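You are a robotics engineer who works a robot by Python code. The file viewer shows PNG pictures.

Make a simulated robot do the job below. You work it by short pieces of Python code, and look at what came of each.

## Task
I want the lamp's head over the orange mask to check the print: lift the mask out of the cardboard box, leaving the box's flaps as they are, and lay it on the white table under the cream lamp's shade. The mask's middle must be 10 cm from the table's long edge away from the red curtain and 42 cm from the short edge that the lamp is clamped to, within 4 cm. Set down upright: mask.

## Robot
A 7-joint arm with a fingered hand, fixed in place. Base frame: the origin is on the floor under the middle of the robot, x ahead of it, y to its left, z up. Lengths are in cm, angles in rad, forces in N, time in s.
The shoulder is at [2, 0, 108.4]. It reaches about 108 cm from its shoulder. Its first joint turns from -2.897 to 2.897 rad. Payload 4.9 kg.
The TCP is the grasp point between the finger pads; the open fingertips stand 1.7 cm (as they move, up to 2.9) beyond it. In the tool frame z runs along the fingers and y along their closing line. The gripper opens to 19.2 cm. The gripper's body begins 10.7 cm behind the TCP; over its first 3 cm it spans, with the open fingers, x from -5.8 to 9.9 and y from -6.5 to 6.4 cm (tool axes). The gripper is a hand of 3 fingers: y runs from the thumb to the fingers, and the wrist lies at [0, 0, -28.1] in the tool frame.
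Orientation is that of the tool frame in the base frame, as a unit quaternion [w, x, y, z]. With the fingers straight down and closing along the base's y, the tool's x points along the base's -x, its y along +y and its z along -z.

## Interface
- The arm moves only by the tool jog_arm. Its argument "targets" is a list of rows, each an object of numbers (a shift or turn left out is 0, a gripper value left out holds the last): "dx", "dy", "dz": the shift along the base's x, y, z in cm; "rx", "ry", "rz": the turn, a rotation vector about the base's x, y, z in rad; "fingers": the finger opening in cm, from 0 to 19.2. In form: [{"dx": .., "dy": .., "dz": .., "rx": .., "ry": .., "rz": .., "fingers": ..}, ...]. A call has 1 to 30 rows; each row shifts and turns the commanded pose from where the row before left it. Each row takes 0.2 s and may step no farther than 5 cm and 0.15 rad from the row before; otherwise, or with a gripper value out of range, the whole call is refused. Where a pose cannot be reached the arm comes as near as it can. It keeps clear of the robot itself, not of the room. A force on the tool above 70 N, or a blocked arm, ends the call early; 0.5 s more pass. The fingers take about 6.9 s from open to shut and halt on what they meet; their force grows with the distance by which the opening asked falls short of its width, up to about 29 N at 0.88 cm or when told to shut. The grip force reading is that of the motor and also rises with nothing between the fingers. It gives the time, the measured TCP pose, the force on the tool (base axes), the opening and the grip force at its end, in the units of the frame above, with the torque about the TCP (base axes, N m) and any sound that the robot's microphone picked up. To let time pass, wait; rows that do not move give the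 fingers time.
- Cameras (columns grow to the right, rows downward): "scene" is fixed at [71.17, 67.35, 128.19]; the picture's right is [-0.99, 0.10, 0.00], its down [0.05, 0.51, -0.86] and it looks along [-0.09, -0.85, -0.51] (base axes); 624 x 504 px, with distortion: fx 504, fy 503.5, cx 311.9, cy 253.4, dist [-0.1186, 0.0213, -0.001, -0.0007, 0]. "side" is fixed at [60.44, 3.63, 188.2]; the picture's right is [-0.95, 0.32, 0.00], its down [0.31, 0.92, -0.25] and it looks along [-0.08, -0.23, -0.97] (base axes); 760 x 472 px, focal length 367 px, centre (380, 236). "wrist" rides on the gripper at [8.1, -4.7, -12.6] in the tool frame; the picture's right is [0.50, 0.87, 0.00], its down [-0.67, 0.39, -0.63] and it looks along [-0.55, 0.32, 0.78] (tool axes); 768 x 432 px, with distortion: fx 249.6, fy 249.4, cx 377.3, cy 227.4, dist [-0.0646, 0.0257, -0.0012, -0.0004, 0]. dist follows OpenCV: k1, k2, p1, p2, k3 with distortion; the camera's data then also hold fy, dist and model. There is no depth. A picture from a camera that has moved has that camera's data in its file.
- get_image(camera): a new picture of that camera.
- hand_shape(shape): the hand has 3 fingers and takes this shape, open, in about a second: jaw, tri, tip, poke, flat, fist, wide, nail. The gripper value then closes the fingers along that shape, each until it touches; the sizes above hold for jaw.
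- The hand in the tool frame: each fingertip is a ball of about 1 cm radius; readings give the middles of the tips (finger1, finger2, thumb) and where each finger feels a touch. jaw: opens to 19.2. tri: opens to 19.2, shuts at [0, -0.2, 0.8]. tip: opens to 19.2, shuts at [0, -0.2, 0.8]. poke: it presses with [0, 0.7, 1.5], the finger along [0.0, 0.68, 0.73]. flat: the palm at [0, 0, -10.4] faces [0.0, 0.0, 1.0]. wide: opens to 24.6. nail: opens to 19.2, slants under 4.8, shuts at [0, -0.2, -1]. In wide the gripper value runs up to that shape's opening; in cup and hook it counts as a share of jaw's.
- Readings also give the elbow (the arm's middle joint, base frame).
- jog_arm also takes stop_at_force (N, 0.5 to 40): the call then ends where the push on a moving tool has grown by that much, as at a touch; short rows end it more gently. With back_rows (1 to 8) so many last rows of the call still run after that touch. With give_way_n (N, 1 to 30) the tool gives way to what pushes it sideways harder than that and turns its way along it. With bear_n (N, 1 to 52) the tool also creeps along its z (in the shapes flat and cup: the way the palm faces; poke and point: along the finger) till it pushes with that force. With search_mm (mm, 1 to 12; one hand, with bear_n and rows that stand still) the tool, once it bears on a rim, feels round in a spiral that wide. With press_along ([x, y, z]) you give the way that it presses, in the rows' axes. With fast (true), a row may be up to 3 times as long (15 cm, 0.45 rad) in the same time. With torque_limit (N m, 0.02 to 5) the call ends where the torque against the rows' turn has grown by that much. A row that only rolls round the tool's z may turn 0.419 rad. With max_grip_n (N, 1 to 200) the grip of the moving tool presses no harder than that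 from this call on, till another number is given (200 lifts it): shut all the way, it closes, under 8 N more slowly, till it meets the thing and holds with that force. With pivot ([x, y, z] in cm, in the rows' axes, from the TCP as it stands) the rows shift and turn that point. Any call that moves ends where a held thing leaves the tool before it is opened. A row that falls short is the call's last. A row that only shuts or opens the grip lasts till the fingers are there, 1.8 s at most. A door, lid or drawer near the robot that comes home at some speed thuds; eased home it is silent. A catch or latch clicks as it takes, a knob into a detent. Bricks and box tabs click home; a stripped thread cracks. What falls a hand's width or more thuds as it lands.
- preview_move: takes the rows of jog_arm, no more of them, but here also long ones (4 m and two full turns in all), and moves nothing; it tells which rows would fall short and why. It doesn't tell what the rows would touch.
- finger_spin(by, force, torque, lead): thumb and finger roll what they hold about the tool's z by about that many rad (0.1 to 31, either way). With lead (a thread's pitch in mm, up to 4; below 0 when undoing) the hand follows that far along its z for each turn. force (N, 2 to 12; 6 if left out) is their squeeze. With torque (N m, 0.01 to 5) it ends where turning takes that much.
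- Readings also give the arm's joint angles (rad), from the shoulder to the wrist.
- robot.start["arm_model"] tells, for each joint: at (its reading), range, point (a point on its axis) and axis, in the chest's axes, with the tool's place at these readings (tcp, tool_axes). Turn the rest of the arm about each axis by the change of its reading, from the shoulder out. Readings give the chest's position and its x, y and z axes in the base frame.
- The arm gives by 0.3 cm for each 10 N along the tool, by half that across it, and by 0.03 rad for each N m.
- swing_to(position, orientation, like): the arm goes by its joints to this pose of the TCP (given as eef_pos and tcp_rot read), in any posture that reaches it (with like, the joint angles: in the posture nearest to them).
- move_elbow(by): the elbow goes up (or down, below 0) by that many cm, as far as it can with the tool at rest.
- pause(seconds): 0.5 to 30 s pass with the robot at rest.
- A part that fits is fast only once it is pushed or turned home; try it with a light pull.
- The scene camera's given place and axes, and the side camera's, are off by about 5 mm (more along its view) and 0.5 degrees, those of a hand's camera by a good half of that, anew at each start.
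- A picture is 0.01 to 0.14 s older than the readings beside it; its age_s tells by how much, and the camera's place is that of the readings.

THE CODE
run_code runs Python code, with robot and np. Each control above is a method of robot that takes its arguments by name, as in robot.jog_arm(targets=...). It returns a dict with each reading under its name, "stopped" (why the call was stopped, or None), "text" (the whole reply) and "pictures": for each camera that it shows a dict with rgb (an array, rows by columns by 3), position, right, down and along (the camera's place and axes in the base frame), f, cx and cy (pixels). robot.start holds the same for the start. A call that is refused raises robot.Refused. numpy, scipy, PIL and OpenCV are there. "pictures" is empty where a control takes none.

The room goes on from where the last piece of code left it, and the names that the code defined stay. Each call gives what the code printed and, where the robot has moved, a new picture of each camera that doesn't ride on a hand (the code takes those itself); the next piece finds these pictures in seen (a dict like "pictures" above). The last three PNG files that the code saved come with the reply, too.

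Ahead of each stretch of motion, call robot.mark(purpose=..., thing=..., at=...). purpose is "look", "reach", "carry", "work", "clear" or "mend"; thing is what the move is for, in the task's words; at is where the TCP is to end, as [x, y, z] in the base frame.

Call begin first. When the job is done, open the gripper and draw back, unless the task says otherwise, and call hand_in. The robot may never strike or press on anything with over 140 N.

Request:
begin()

```text
The code runs in /workdir/runs/start0.
time: 0.0
eef_pos: [20.88, -56.65, 101.19]
tcp_rot: [0.0, 0.0, 1.0, 0.0]
ft_force: [0.0, 0.2, 0.2]
ft_torque: [0.01, 0.0, 0.01]
gripper_width: 19.18
finger_force: 0.1
shape: jaw
fingertips: [[9.18, 5.3, 0.75], [-9.16, 5.28, 0.76], [-0.04, -10.54, 0.85]]
joint angles: [1.134, 0.321, 0.194, 1.386, 0.0, 1.239, -2.705]
elbow: [9.6, -16.56, 139.36]
chest position: [-0.02, -0.03, 108.33]
chest axes: [[1.0, 0.0001, 0.0], [-0.0001, 1.0, 0.0], [0.0, 0.0, 1.0]]
at 0 s; pictures: scene, side
```

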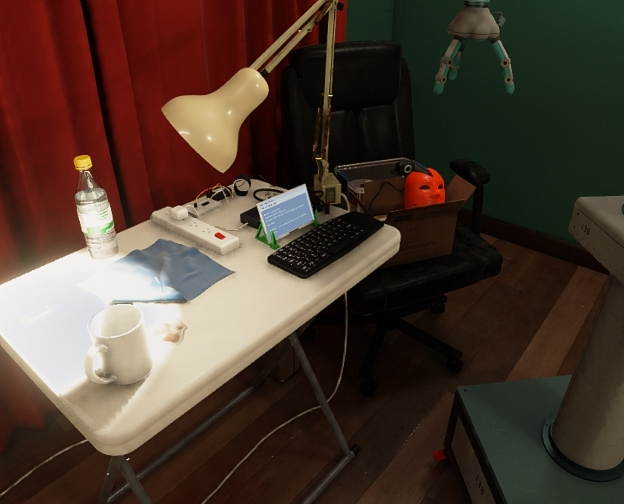

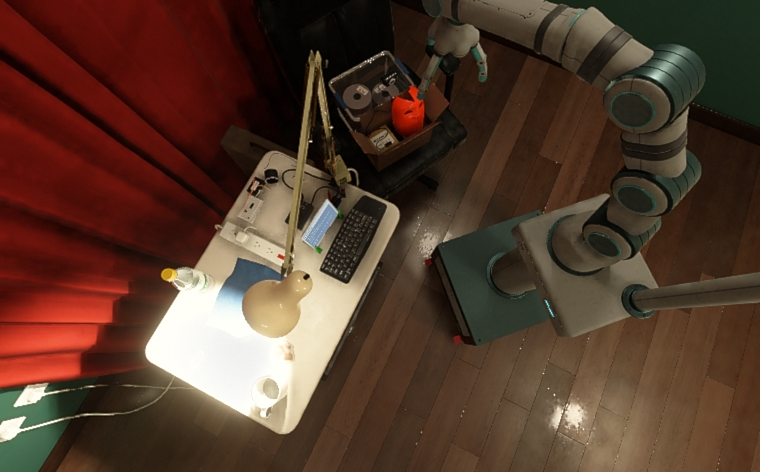

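```python
import cv2, json
from PIL import Image
print(robot.start.keys())
print(robot.start['arm_model'])
P0={}
for c in ['scene','side','wrist']:
    r=robot.get_image(camera=c)
    p=r['pictures'][c]; P0[c]=p
    print(c,{k:v for k,v in p.items() if k!='rgb'})
def crop(p,box,s,name,gain=1.0,gamma=1.0):
    im=p['rgb'] if isinstance(p,dict) else p
    x0,y0,x1,y1=box
    a=im[y0:y1,x0:x1].astype(np.float32)/255
    a=np.clip(a*gain,0,1)**gamma
    a=cv2.resize((a*255).astype(np.uint8),None,fx=s,fy=s,interpolation=cv2.INTER_CUBIC)
    Image.fromarray(a).save(name)
crop(P0['scene'],(320,130,510,300),6,'a.png',gamma=0.6)
crop(P0['side'],(310,30,480,190),6,'b.png',gamma=0.6)
crop(P0['wrist'],(0,0,768,432),2,'c.png',gamma=0.7)
```

```text
dict_keys(['stopped', 'text', 'time', 'eef_pos', 'tcp_rot', 'ft_force', 'ft_torque', 'gripper_width', 'finger_force', 'shape', 'fingertips', 'joint angles', 'elbow', 'chest position', 'chest axes', 'pictures', 'arm_model'])
{'at': [1.13411, 0.32166, 0.1946, 1.38527, -0.00017, 1.23988, -2.70474], 'range': [[-2.86234, 2.86234], [-1.46608, 2.05949], [-0.45379, 1.65806], [0.03491, 2.56563], [-2.86234, 2.86234], [-2.00713, 2.00713], [-3.00197, 3.00197]], 'point': [[2.0, 0.0, -17.32], [2.0, 0.0, 0.02], [4.41, -5.18, 17.18], [9.65, -16.39, 30.96], [15.59, -29.11, 30.33], [20.86, -56.54, 21.03], [20.86, -56.54, 14.03]], 'axis': [[0.0, 0.0, -1.0], [0.9061, 0.423, 0.0], [0.9061, 0.423, 0.0], [0.9061, 0.423, 0.0], [0.4001, -0.857, -0.3247], [0.9061, 0.423, -0.0001], [0.0, -0.0001, -1.0]], 'slides': [False, False, False, False, False, False, False], 'tcp': [20.86, -56.55, -7.09], 'tool_axes': [[-1.0, 0.0, 0.0], [0.0, 1.0, -0.0001], [0.0, -0.0001, -1.0]]}
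scene {'position': array([ 71.17,  67.35, 128.19]), 'right': array([-0.9949,  0.101 ,  0.    ]), 'down': array([ 0.0518,  0.5105, -0.8583]), 'along': array([-0.0867, -0.8539, -0.5131]), 'f': 504.0, 'cx': 311.9, 'cy': 253.4, 'fy': 503.5, 'dist': array([-0.1186,  0.0213, -0.001 , -0.0007,  0.    ]), 'model': 'radial', 'age_s': 0.1}
side {'position': array([ 60.44,   3.63, 188.2 ]), 'right': array([-0.9471,  0.321 ,  0.    ]), 'down': array([ 0.311 ,  0.9176, -0.2475]), 'along': array([-0.0794, -0.2344, -0.9689]), 'f': 366.9, 'cx': 380.0, 'cy': 236.0, 'age_s': 0.088}
wrist {'position': array([ 12.75, -61.1 , 113.9 ]), 'right': array([-0.4996,  0.8662,  0.001 ]), 'down': array([0.6712, 0.3864, 0.6326]), 'along': array([ 0.5477,  0.3168, -0.7745]), 'f': 249.6, 'cx': 377.3, 'cy': 227.4, 'fy': 249.4, 'dist': array([-0.0646,  0.0257, -0.0012, -0.0004,  0.    ]), 'model': 'radial', 'age_s': 0.091}
at 0 s; pictures: a.png, b.png, c.png
```

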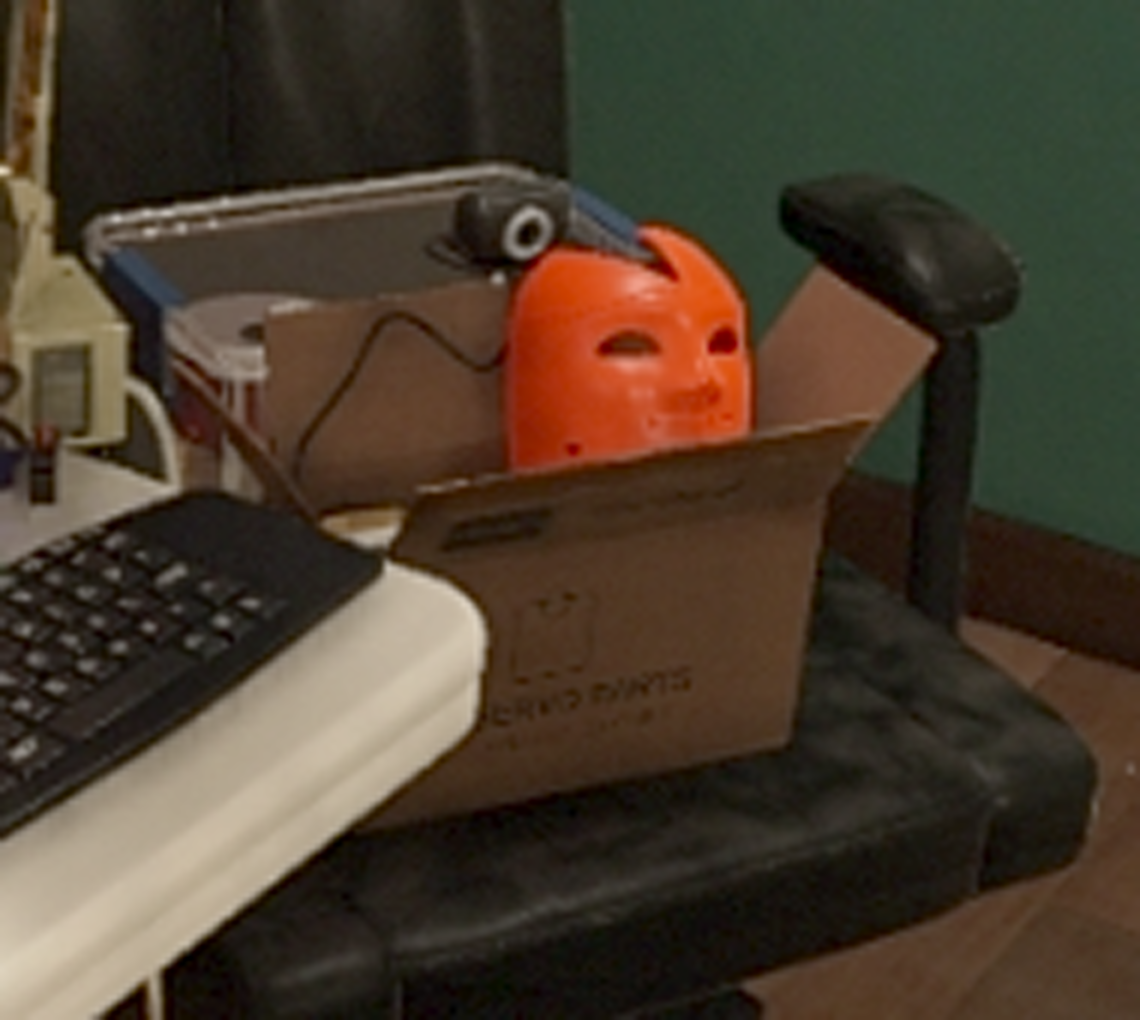

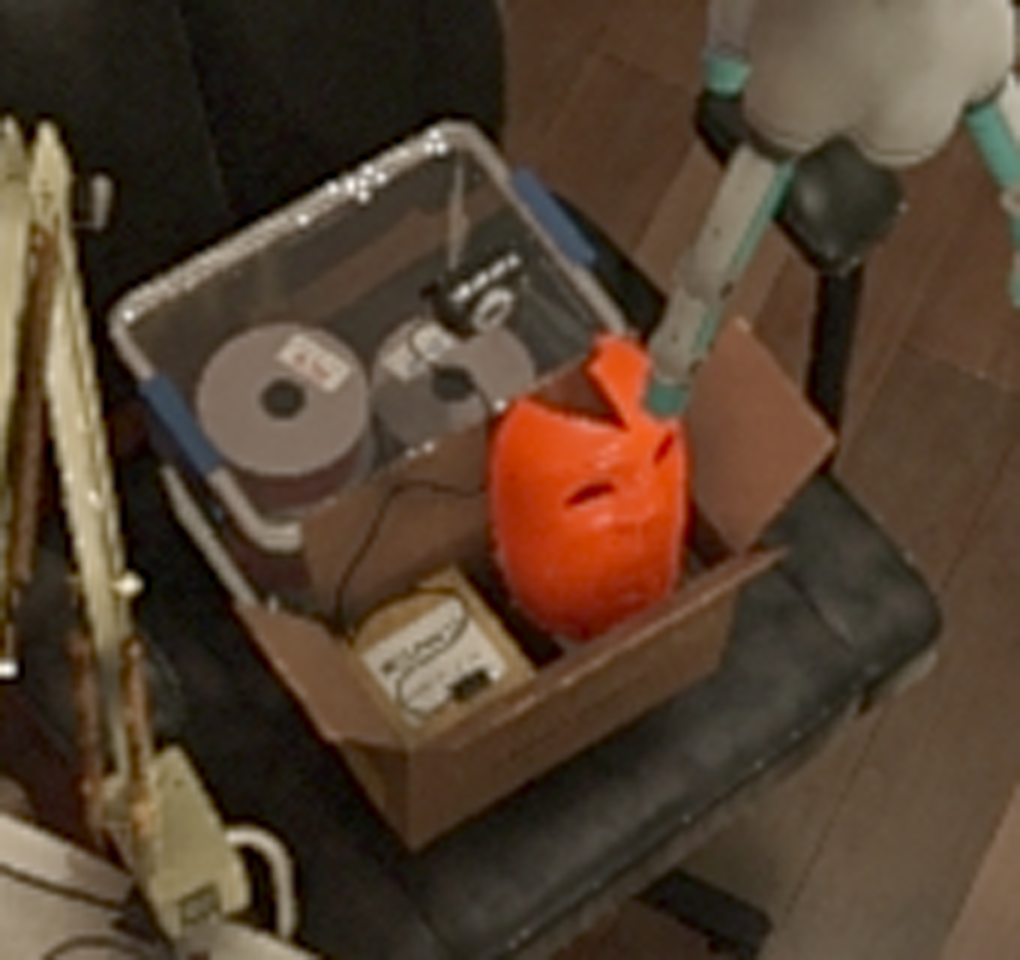

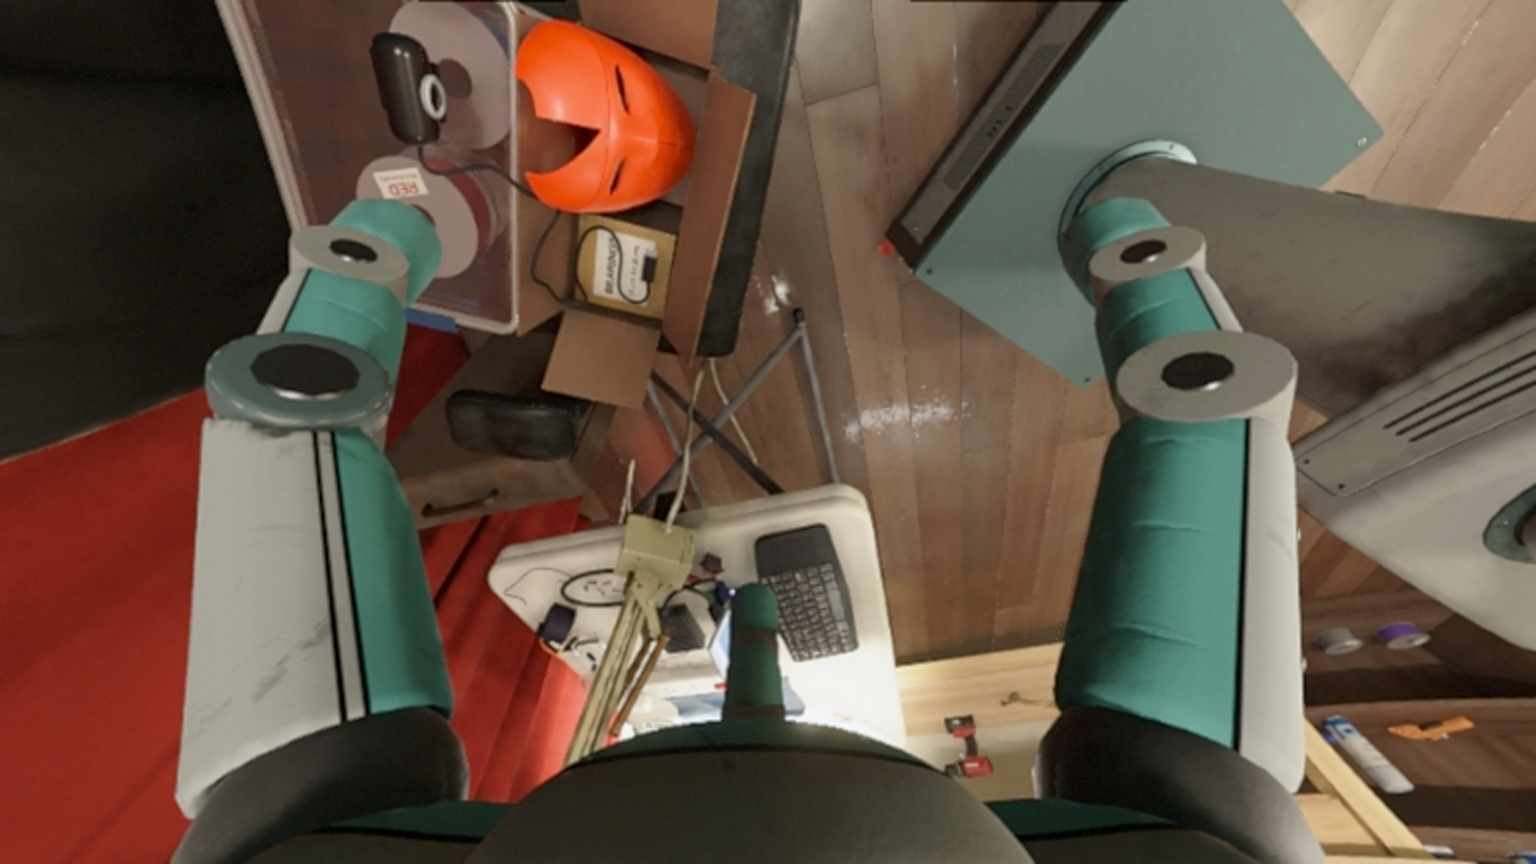

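```python
def K(p): return np.array([[p['f'],0,p['cx']],[0,p.get('fy',p['f']),p['cy']],[0,0,1.]])
def D(p): return np.array(p.get('dist',np.zeros(5)),float)
def Rm(p): return np.array([p['right'],p['down'],p['along']],float)
def ray(p,uv):
    n=cv2.undistortPointsIter(np.array([[uv]],float),K(p),D(p),None,None,(cv2.TERM_CRITERIA_COUNT|cv2.TERM_CRITERIA_EPS,100,1e-9))[0,0]
    d=Rm(p).T@np.array([n[0],n[1],1.]); return np.array(p['position'],float),d/np.linalg.norm(d)
def proj(p,X):
    X=np.atleast_2d(np.array(X,float)); c=(X-p['position'])@Rm(p).T
    return cv2.projectPoints(c,np.zeros(3),np.zeros(3),K(p),D(p))[0][:,0]
def onz(p,uv,z):
    o,d=ray(p,uv); return o+d*(z-o[2])/d[2]
def tri(*obs):
    A=np.zeros((3,3));b=np.zeros(3);rs=[]
    for p,uv in obs:
        o,d=ray(p,uv);M=np.eye(3)-np.outer(d,d);A+=M;b+=M@o;rs.append((o,M))
    X=np.linalg.solve(A,b); return X.round(2),[round(float(np.linalg.norm(M@(X-o))),2) for o,M in rs]
def uc(box,s,u,v): return (box[0]+(u+0.5)/s-0.5, box[1]+(v+0.5)/s-0.5)
crop(P0['wrist'],(170,0,400,215),5,'a.png',gamma=0.8)
crop(P0['side'],(130,130,420,450),4,'b.png',gamma=1.0)
crop(P0['scene'],(0,130,420,480),3,'c.png',gamma=1.0)
```

```text
at 0 s; pictures: a.png, b.png, c.png
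```

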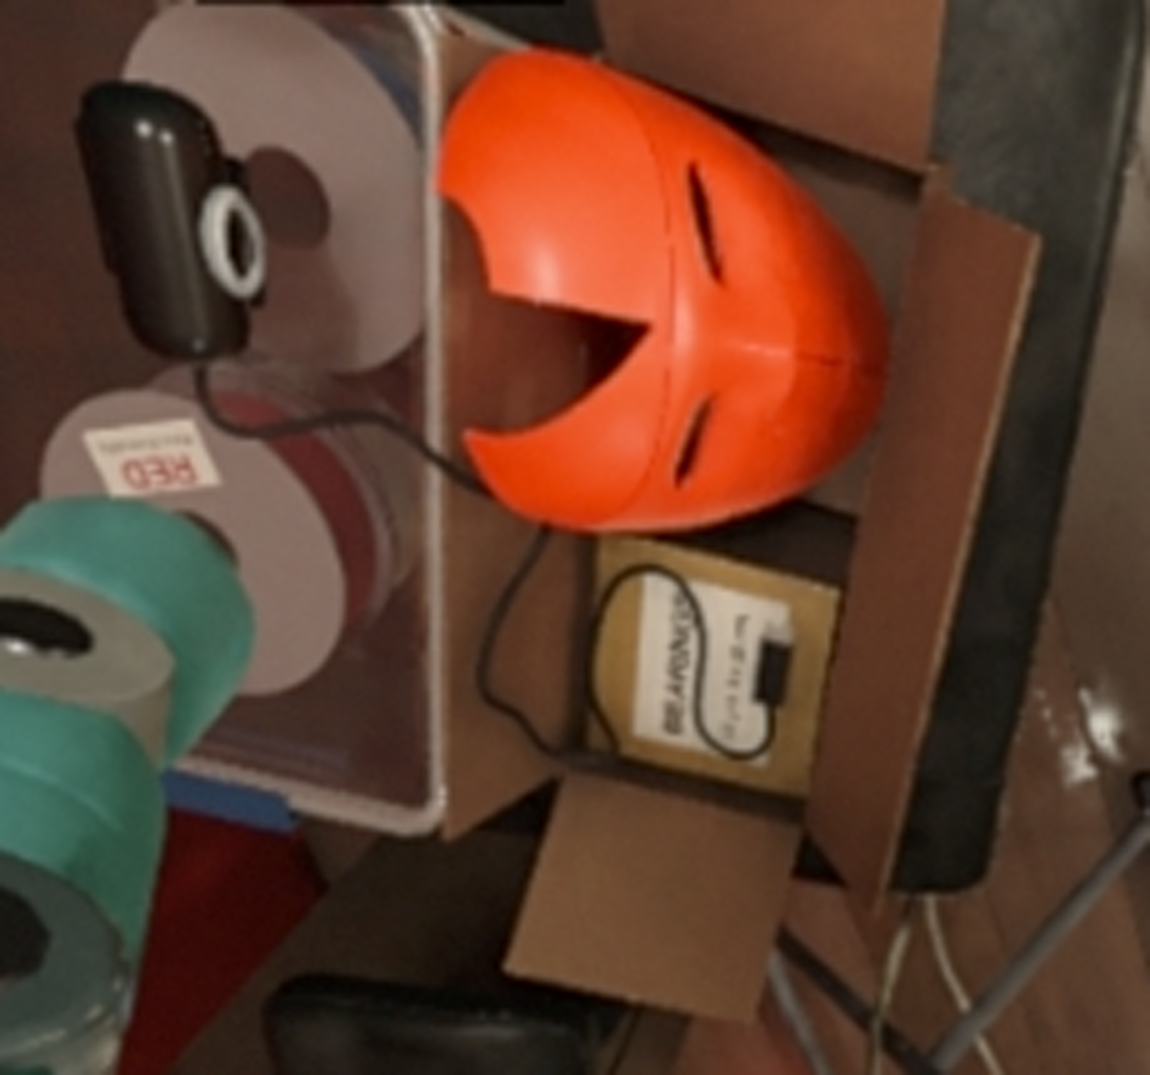

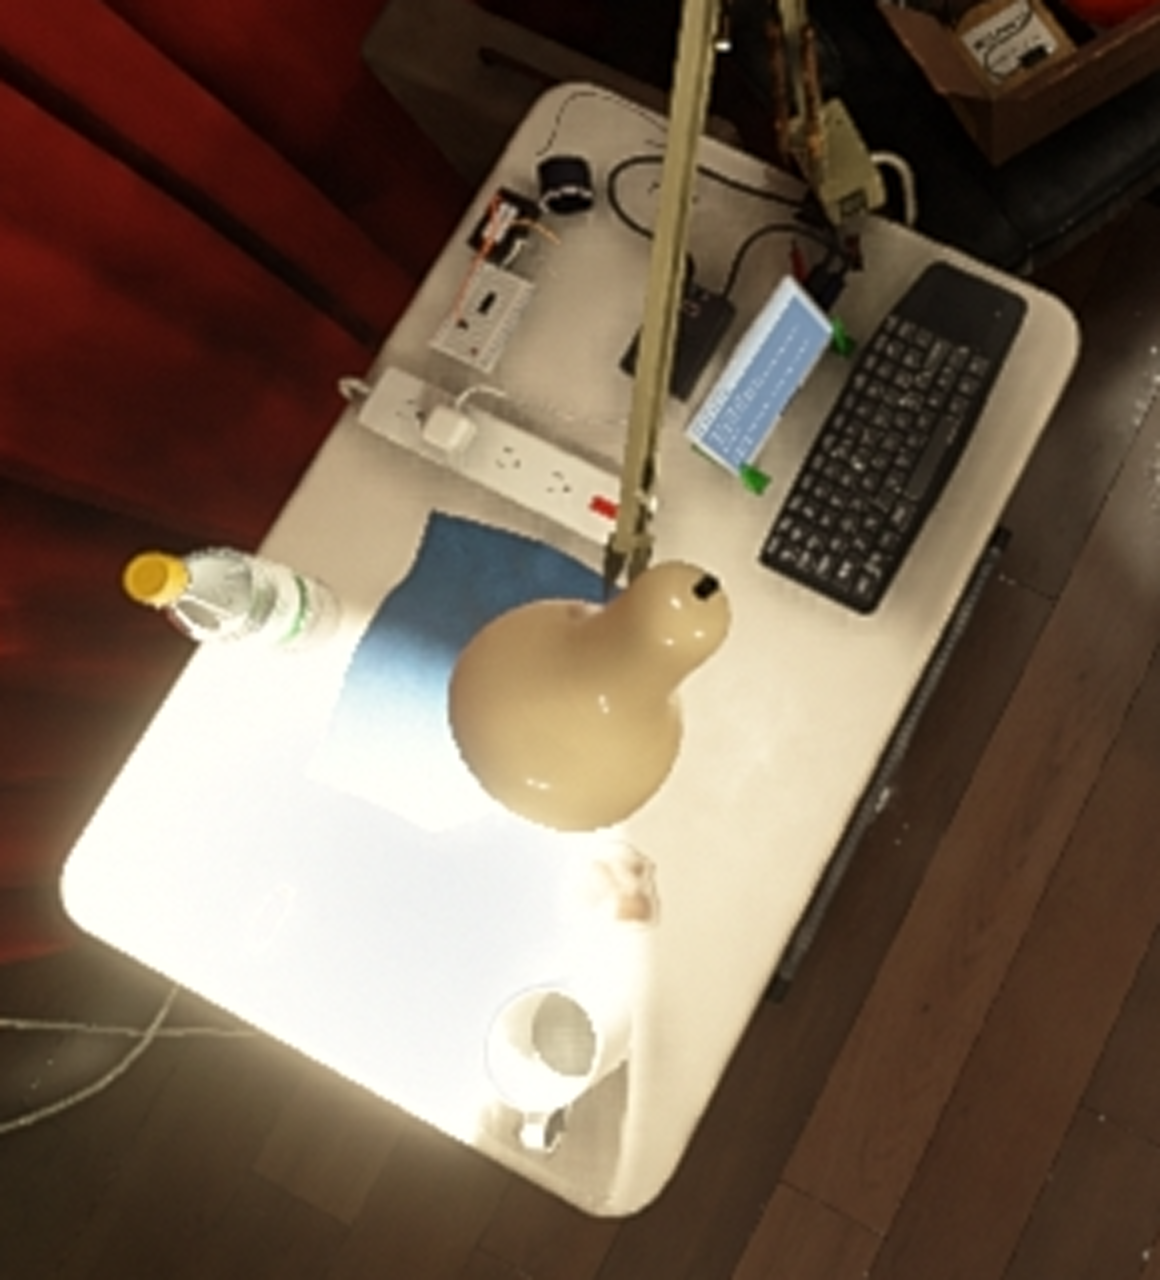

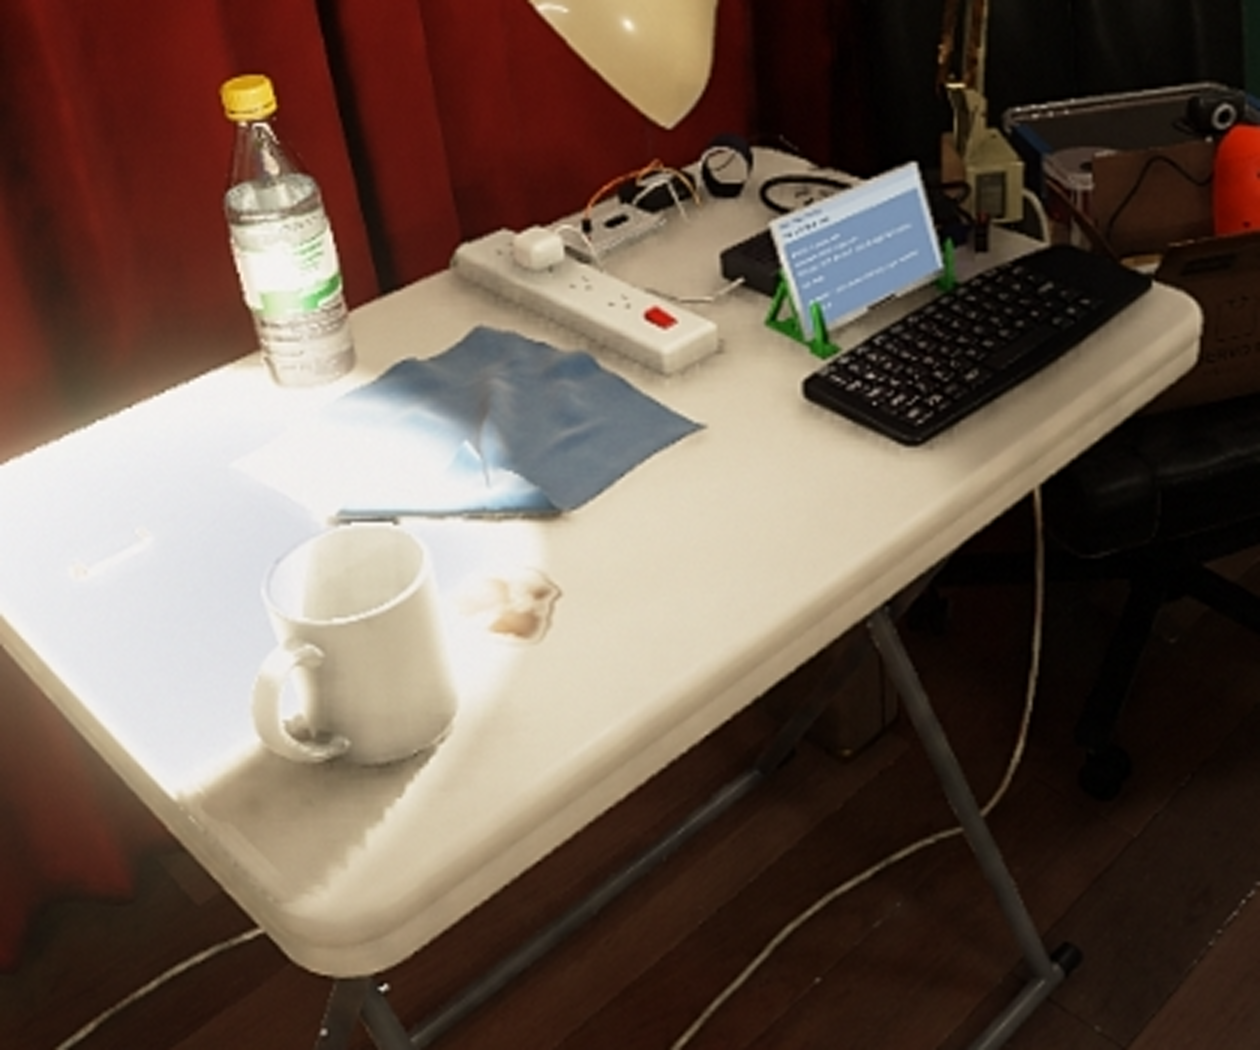

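```python
S,T,W=P0['scene'],P0['side'],P0['wrist']
s1=lambda u,v:(S,uc((320,130),6,u,v))
t1=lambda u,v:(T,uc((310,30),6,u,v))
w1=lambda u,v:(W,uc((170,0),5,u,v))
t2=lambda u,v:(T,uc((130,130),4,u,v))
s2=lambda u,v:(S,uc((0,130),3,u,v))
w2=lambda u,v:(W,uc((0,0),2,u,v))
print('notch',tri(s1(678,280),t1(622,428),w1(652,322)))
print('eyeR(+x)',tri(s1(630,346),t1(589,494),w1(693,442)))
print('eyeL',tri(s1(722,342),t1(664,447),w1(706,222)))
print('nose',tri(s1(706,392),w1(793,355)))
print('horn+x',tri(t1(528,396),w1(466,432),s1(560,247)))
print('horn-x a',tri(t1(586,368),w1(492,291)))
print('horn-x b',tri(t1(598,337),w1(441,192)))
print('webcam lens',tri(s1(528,232),t1(493,312),w1(234,241)))
print('front flap -x tip',tri(s1(873,418),t1(787,550),w1(1040,236)))
print('front flap +x tip',tri(s1(418,490),t1(415,760),w1(878,912)))
print('-x flap front tip',tri(s1(937,346),t1(836,440)))
print('-x flap back tip',tri(s1(820,265),t1(738,316)))
print('box corner -x front',tri(s1(828,497),t1(742,555),w1(930,175)))
print('box corner +x front',tri(t1(410,748),w1(802,828)))
print('box corner +x back',tri(w1(560,778),t1(335,628)))
print('backflap +x top',tri(s1(266,312),t1(302,518),w1(443,838)))
print('box bottom -x front',tri(s1(790,745),t1(718,672)))
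print('kb corner near',tri(s2(915,440),t2(870,612)))
print('kb corner near2',tri(s2(803,385),t2(760,560)))
print('switch',tri(s2(660,317),t2(603,507)))
print('cloth corner',tri(s2(480,326),t2(434,511)))
print('cloth corner',tri(s2(232,466),t2(308,775)))
print('stain',tri(s2(518,622),t2(632,905)))
print('cap',tri(s2(247,85),t2(150,578)))
print('screen',tri(s2(917,163),t2(789,277)),tri(s2(768,222),t2(686,434)))
print('mug',tri(s2(345,572),t2(542,1046)))
```

```text
notch (array([ 21.97, -68.81,  71.05]), [1.03, 1.1, 0.12])
eyeR(+x) (array([ 24.85, -66.79,  68.54]), [1.07, 0.92, 0.26])
eyeL (array([ 19.17, -68.8 ,  67.7 ]), [0.94, 0.83, 0.18])
nose (array([ 20.79, -65.01,  66.97]), [0.63, 0.63])
horn+x (array([ 27.07, -72.49,  71.67]), [0.84, 0.31, 1.0])
horn-x a (array([ 23.59, -73.48,  70.77]), [0.19, 0.19])
horn-x b (array([ 22.04, -75.51,  70.43]), [0.22, 0.22])
webcam lens (array([ 26.33, -80.52,  69.26]), [1.0, 0.98, 0.27])
front flap -x tip (array([ 14.44, -59.79,  67.38]), [0.92, 0.77, 0.19])
front flap +x tip (array([ 39.22, -53.94,  67.02]), [1.73, 2.17, 0.59])
-x flap front tip (array([  9.27, -65.02,  68.77]), [0.89, 0.89])
-x flap back tip (array([ 11.96, -74.95,  69.2 ]), [0.97, 0.97])
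box corner -x front (array([ 14.86, -63.61,  61.3 ]), [1.3, 0.95, 0.42])
box corner +x front (array([ 40.25, -58.04,  60.05]), [0.15, 0.15])
box corner +x back (array([ 42.55, -67.97,  60.72]), [0.56, 0.56])
backflap +x top (array([ 42.41, -70.29,  69.6 ]), [0.83, 0.75, 0.24])
box bottom -x front (array([ 14.86, -62.63,  47.33]), [1.01, 1.01])
kb corner near (array([ 64.97, -12.87,  75.03]), [0.56, 0.56])
kb corner near2 (array([ 71.85, -19.38,  75.62]), [0.5, 0.5])
switch (array([ 81.78, -26.87,  77.32]), [0.66, 0.66])
cloth corner (array([ 95.22, -31.57,  74.73]), [0.39, 0.39])
cloth corner (array([108.84, -14.97,  74.46]), [0.5, 0.5])
stain (array([88.19,  1.93, 74.29]), [0.52, 0.52])
cap (array([106.45, -26.6 ,  95.89]), [0.56, 0.56])
screen (array([ 62.67, -37.73,  83.49]), [0.68, 0.68]) (array([ 73.62, -28.52,  83.44]), [0.42, 0.42])
mug (array([94.07,  8.75, 83.53]), [0.35, 0.35])
at 0 s; pictures: none, as the robot has not moved
```

```python
from scipy.spatial.transform import Rotation as Rot
def q2R(q): return Rot.from_quat([q[1],q[2],q[3],q[0]]).as_matrix()
st=robot.start
R0=q2R(st['tcp_rot']); tips0=np.array(st['eef_pos'])+np.array(st['fingertips'])@R0.T
print(tips0)
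def cropm(p,box,s,name,pts=None,gamma=1.0,lines=None):
    x0,y0,x1,y1=box
    a=(p['rgb'][y0:y1,x0:x1].astype(np.float32)/255)**gamma
    a=cv2.resize((a*255).astype(np.uint8),None,fx=s,fy=s,interpolation=cv2.INTER_CUBIC)
    f=lambda uv:(int(round((uv[0]-x0+0.5)*s-0.5)),int(round((uv[1]-y0+0.5)*s-0.5)))
    if pts is not None:
        for uv in proj(p,pts): cv2.circle(a,f(uv),3,(255,0,255),-1)
    if lines is not None:
        for L in lines:
            q=np.array([f(uv) for uv in proj(p,L)],np.int32); cv2.polylines(a,[q],False,(0,255,255),1,cv2.LINE_AA)
    if name: Image.fromarray(a).save(name)
    return a
cropm(S,(410,0,540,110),8,'a.png',tips0,0.6)
cropm(T,(400,0,510,110),8,'b.png',tips0,0.6)
cropm(S,(150,0,360,210),5,'c.png',None,0.8)
```

```text
[[ 11.7  -51.35 100.44]
 [ 30.04 -51.37 100.43]
 [ 20.92 -67.19 100.34]]
at 0 s; pictures: a.png, b.png, c.png
```

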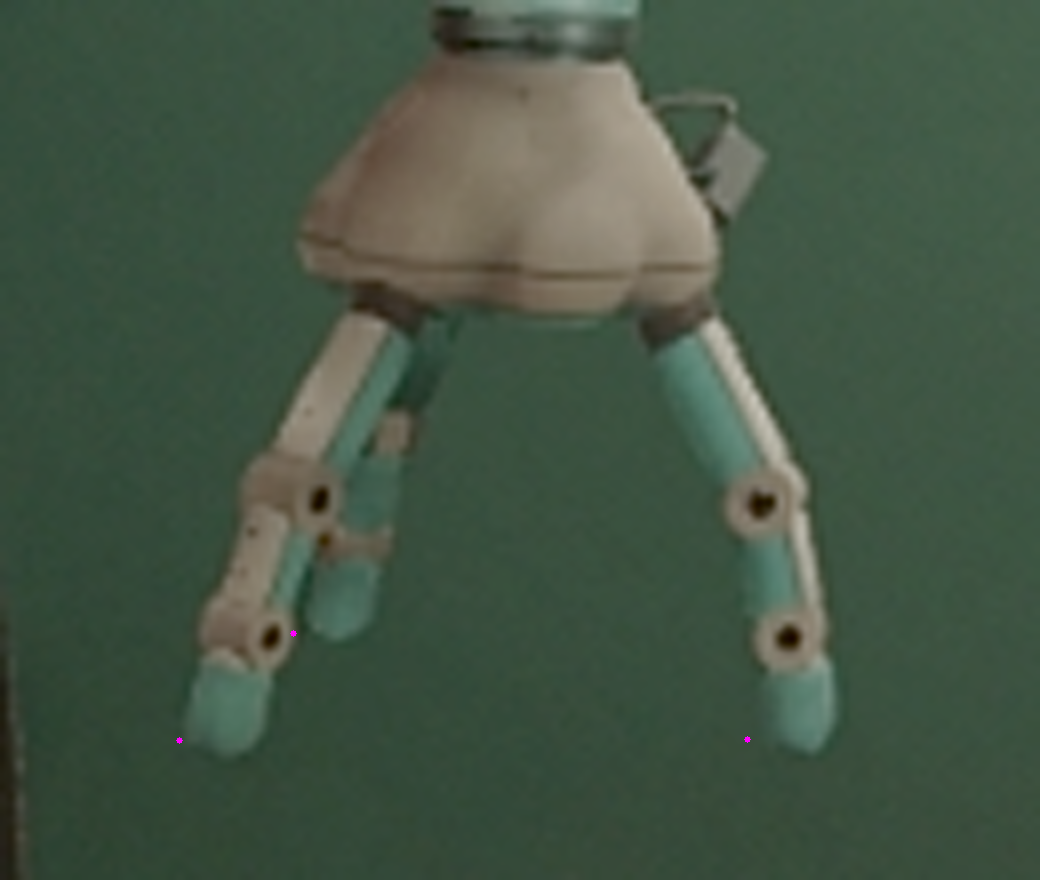

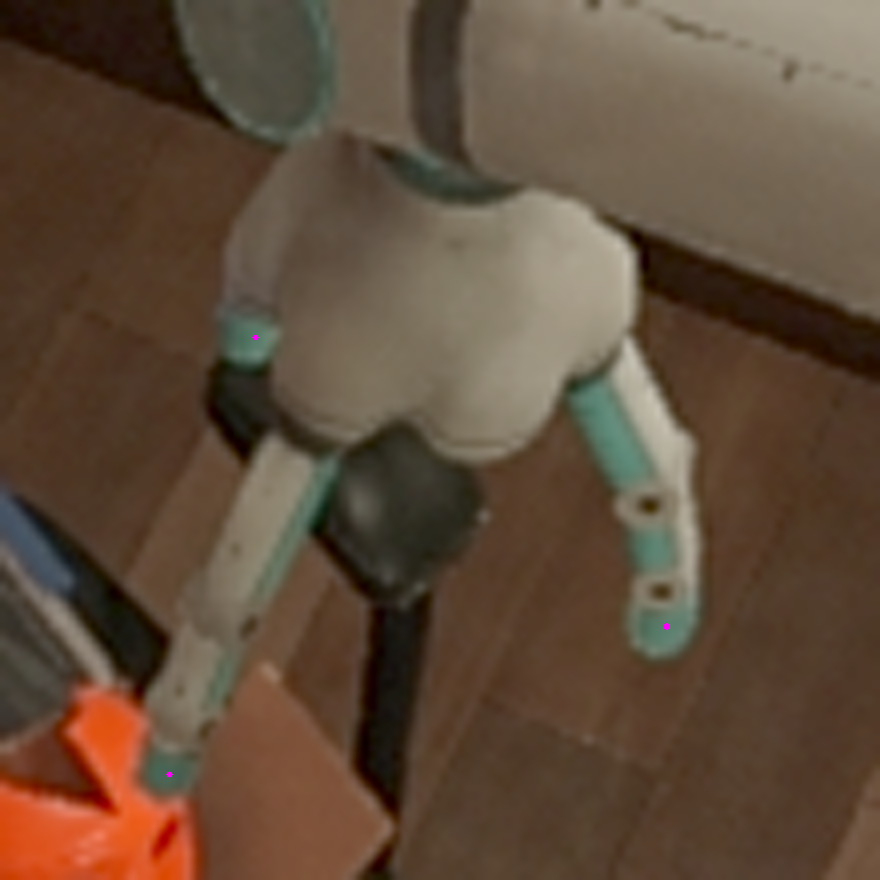

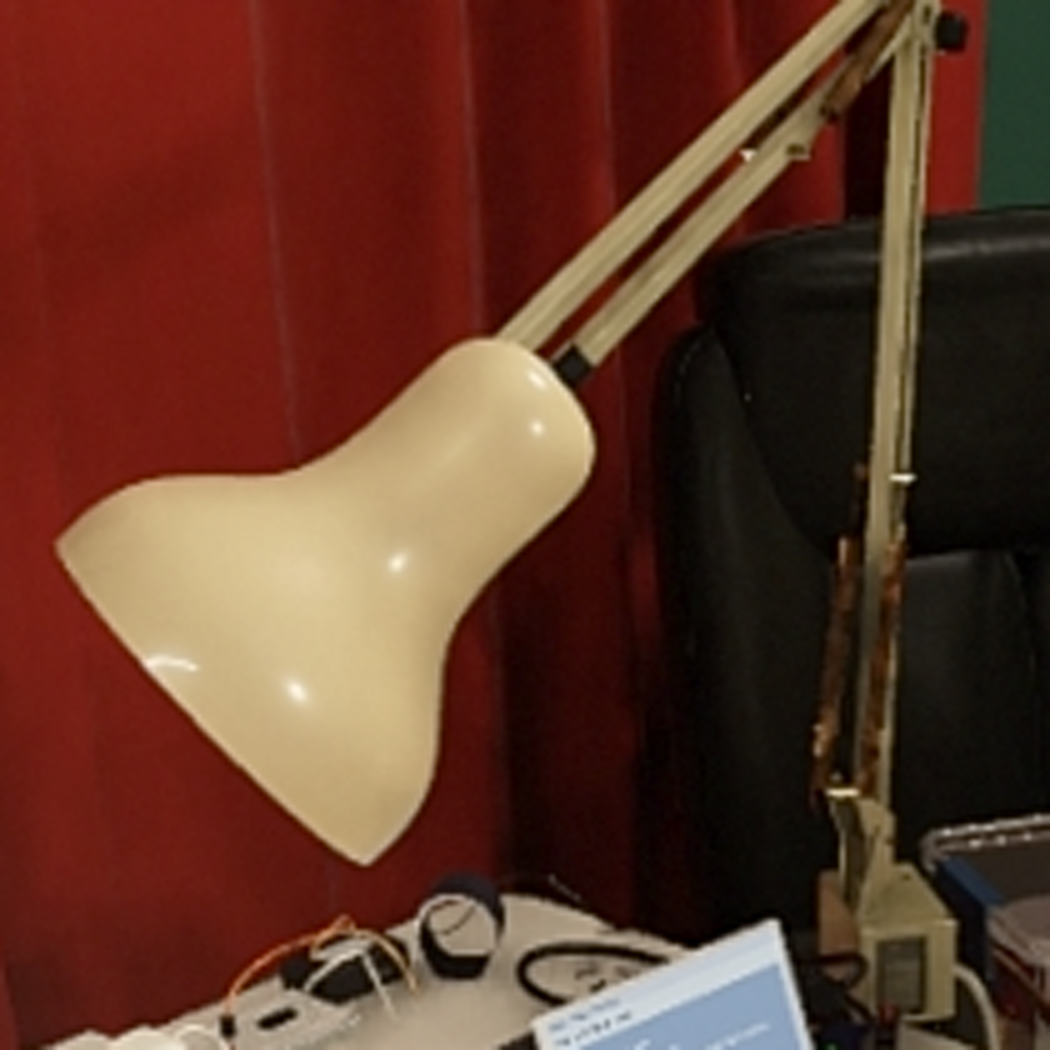

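```python
from scipy.optimize import least_squares
CAM0={'S':P0['scene'],'T':P0['side'],'W':P0['wrist']}
s1=lambda u,v:('S',uc((320,130),6,u,v))
t1=lambda u,v:('T',uc((310,30),6,u,v))
w1=lambda u,v:('W',uc((170,0),5,u,v))
t2=lambda u,v:('T',uc((130,130),4,u,v))
s2=lambda u,v:('S',uc((0,130),3,u,v))
w2=lambda u,v:('W',uc((0,0),2,u,v))
s3=lambda u,v:('S',uc((410,0),8,u,v))
t3=lambda u,v:('T',uc((400,0),8,u,v))
s4=lambda u,v:('S',uc((150,0),5,u,v))
F={
'notch':[s1(678,280),t1(622,428),w1(652,322)],
'eyeR':[s1(630,346),t1(589,494),w1(693,442)],
'eyeL':[s1(722,342),t1(664,447),w1(706,222)],
'lens':[s1(528,232),t1(493,312),w1(234,241)],
'ff-':[s1(873,418),t1(787,550),w1(1040,236)],
'ff+':[s1(418,490),w1(878,912)],
'sf-f':[s1(937,346),t1(836,440)],
'sf-b':[s1(820,265),t1(738,316)],
'bf+':[s1(266,312),t1(302,518),w1(443,838)],
'sf+b':[t1(234,604),w1(503,968)],
'sf+f':[t1(326,738),w1(755,1022)],
'hornA':[t1(586,368),w1(492,291)],
'hornB':[t1(598,337),w1(441,192)],
'hornC':[t1(528,396),w1(466,432)],
'switch':[s2(660,317),t2(603,507)],
'cl1':[s2(480,326),t2(434,511)],
'cl2':[s2(232,466),t2(308,775)],
'stain':[s2(518,622),t2(632,905)],
'cap':[s2(247,85),t2(150,578)],
'scr1':[s2(917,163),t2(789,277)],
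'scr2':[s2(768,222),t2(686,434)],
'mug':[s2(345,572),t2(542,1046)],
'lampsw':[s4(575,364),t2(707,586)],
'lampknob':[s4(952,32),t1(98,202)],
}
KN=[(tips0[0],[s3(802,718),t3(660,628)]),(tips0[1],[s3(226,720),t3(166,772)]),(tips0[2],[s3(340,608),t3(248,340)])]
def adj(p,x):
    q=dict(p); R=Rot.from_rotvec(x[3:]).as_matrix()
    q['position']=p['position']+x[:3]
    for k in ['right','down','along']: q[k]=R@p[k]
    return q
def BA(CAM0,F,KN,sig):
    names=list(CAM0); fn=list(F)
    X0=np.array([tri(*[(CAM0[c],uv) for c,uv in F[k]])[0] for k in fn])
    n=len(names)
    def res(x):
        C={c:adj(CAM0[c],x[6*i:6*i+6]) for i,c in enumerate(names)}
        X=x[6*n:].reshape(-1,3); r=[]
        for k,Xk in zip(fn,X):
            for c,uv in F[k]: r+=list((proj(C[c],Xk)[0]-uv)/0.6)
        for Xk,ob in KN:
            for c,uv in ob: r+=list((proj(C[c],Xk)[0]-uv)/0.7)
        for i,c in enumerate(names):
            r+=list(x[6*i:6*i+3]/sig[c][0])+list(x[6*i+3:6*i+6]/sig[c][1])
        return np.array(r)
    o=least_squares(res,np.r_[np.zeros(6*n),X0.ravel()],loss='soft_l1',f_scale=2)
    C={c:adj(CAM0[c],o.x[6*i:6*i+6]) for i,c in enumerate(names)}
    print(o.cost,o.x[:6*n].reshape(-1,6).round(4))
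    return C,dict(zip(fn,o.x[6*n:].reshape(-1,3)))
C,X=BA(CAM0,F,KN,{'S':(0.5,0.009),'T':(0.5,0.009),'W':(0.3,0.005)})
for k in X: print(k,X[k].round(1),[np.round(proj(C[c],X[k])[0]-uv,1) for c,uv in F[k]])
def tr(*ob): return tri(*[(C[c],uv) for c,uv in ob])
```

```text
13.843557904676839 [[ 2.684e-01 -1.873e-01 -8.990e-02  3.500e-03 -4.800e-03  7.200e-03]
 [ 5.670e-02  1.322e-01  9.530e-02 -7.000e-04  6.000e-04 -1.300e-03]
 [ 3.052e-01 -1.382e-01 -2.678e-01  1.000e-04 -2.000e-04  1.700e-03]]
notch [ 22.4 -69.1  70.3] [array([0.2, 0.3]), array([1. , 0.2]), array([-0.4,  0.2])]
eyeR [ 25.4 -67.2  67.8] [array([-0.5, -0.1]), array([ 0.1, -0.1]), array([ 0.2, -0.1])]
eyeL [ 19.7 -69.2  66.9] [array([ 0.1, -0.1]), array([-0.1,  0.3]), array([-0.1, -0. ])]
lens [ 26.9 -81.2  68.4] [array([-0.2, -0. ]), array([-0.1, -0.5]), array([ 0.2, -0.1])]
ff- [ 14.9 -60.1  66.7] [array([ 0.3, -0.1]), array([-0.1,  0.2]), array([-0.1,  0. ])]
ff+ [ 38.9 -54.1  66.8] [array([0.3, 0.2]), array([-0.2,  0.2])]
sf-f [  9.6 -65.8  67.8] [array([ 0.1, -0. ]), array([-0.1,  0. ])]
sf-b [ 12.3 -75.9  68.1] [array([-0.,  0.]), array([ 0., -0.])]
bf+ [ 43.1 -70.7  68.9] [array([-0.1, -0.3]), array([-0.5, -0. ]), array([ 0.3, -0.2])]
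sf+b [ 48.6 -67.1  67.9] [array([-0.3, -0.4]), array([ 0.3, -0.1])]
sf+f [ 46.  -56.6  67.8] [array([0.1, 0.1]), array([-0.1,  0. ])]
hornA [ 23.6 -73.2  71.3] [array([0.2, 0.2]), array([-0.1,  0. ])]
hornB [ 22.1 -75.2  71.1] [array([0.3, 0.3]), array([-0.2,  0. ])]
hornC [ 27.7 -73.   71.1] [array([-0.3, -0.3]), array([ 0.2, -0. ])]
switch [ 82.4 -27.1  76.7] [array([-0.3, -0. ]), array([ 0.4, -0.1])]
cl1 [ 96.1 -31.8  74.1] [array([0.6, 0.1]), array([-0.8,  0.2])]
cl2 [109.6 -15.   73.9] [array([0., 0.]), array([-0.,  0.])]
stain [88.7  2.  73.9] [array([-0.2, -0. ]), array([ 0.3, -0.1])]
cap [107.2 -26.8  95.4] [array([-0.4, -0.1]), array([ 0.5, -0.2])]
scr1 [ 63.2 -38.1  82.8] [array([-0.2, -0. ]), array([ 0.2, -0. ])]
scr2 [ 74.3 -28.7  82.8] [array([0.5, 0. ]), array([-0.7,  0.2])]
mug [94.6  8.8 83.2] [array([0.2, 0. ]), array([-0.3,  0.1])]
lampsw [ 71.3 -11.3 112.9] [array([-0.3, -0. ]), array([ 0.4, -0.1])]
lampknob [ 53.5 -54.5 118.9] [array([0.7, 0. ]), array([-0.7,  0.1])]
at 0 s; pictures: none, as the robot has not moved
```

```python
ZT=73.8
def oz(ob,z): return onz(C[ob[0]],ob[1],z)
# top-down rectified view from side camera
def ortho(p,z,xr,yr,s):
    xs=np.arange(xr[0],xr[1],1/s); ys=np.arange(yr[1],yr[0],-1/s)
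    G=np.stack([*np.meshgrid(xs,ys),np.full((len(ys),len(xs)),z)],-1)
    uv=proj(p,G.reshape(-1,3)).reshape(len(ys),len(xs),2).astype(np.float32)
    return cv2.remap(p['rgb'],uv[...,0],uv[...,1],cv2.INTER_CUBIC)
for nm,c in (('a.png','T'),('b.png','S')):
    im=ortho(C[c],ZT-0.5,(30,140),(-80,30),10)
    for v in range(0,1100,100):
        cv2.line(im,(v,0),(v,1100),(0,160,160),1);cv2.line(im,(0,v),(1100,v),(0,160,160),1)
        cv2.putText(im,str(30+v//10),(v+2,12),0,0.45,(0,255,0),1);cv2.putText(im,str(30-v//10),(2,v+14),0,0.45,(0,255,0),1)
    Image.fromarray(im).save(nm)
```

```text
at 0 s; pictures: a.png, b.png
```

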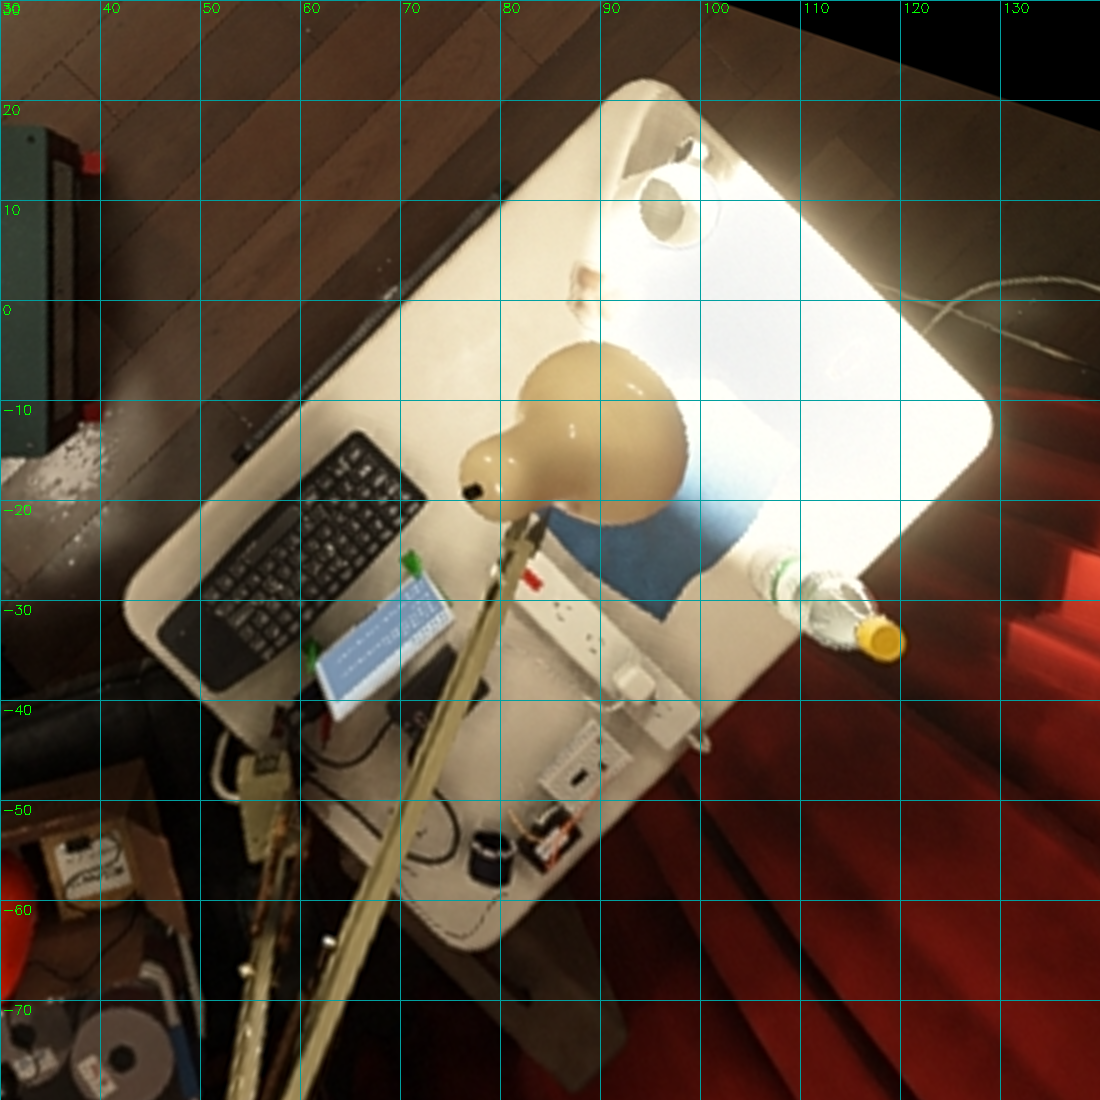

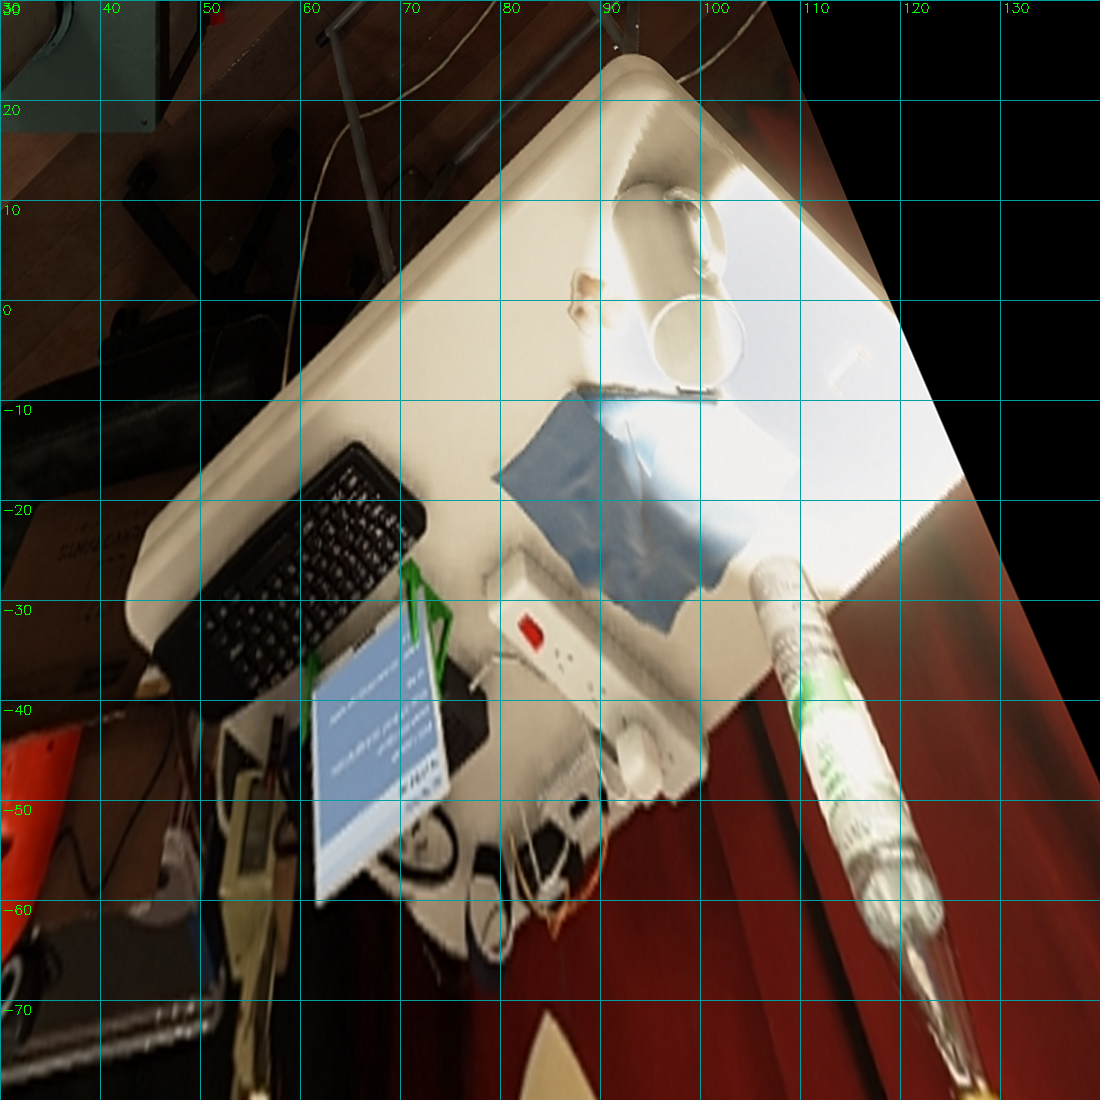

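```python
def avg(cam,n=6):
    ps=[robot.get_image(camera=cam)['pictures'][cam] for i in range(n)]
    p=dict(ps[-1]); p['rgb']=np.mean([q['rgb'] for q in ps],0).round().astype(np.uint8); return p
for c,n in (('S','scene'),('T','side'),('W','wrist')):
    C[c]['rgb']=avg(n)['rgb']
cropm(C['S'],(392,155,457,220),16,'a.png',None,0.8)
cropm(C['T'],(378,78,442,146),16,'b.png',None,0.7)
cropm(C['W'],(245,0,365,120),9,'c.png',None,0.8)
print(robot.get_image(camera='side').get('time'))
```

```text
None
at 0 s; pictures: a.png, b.png, c.png
```

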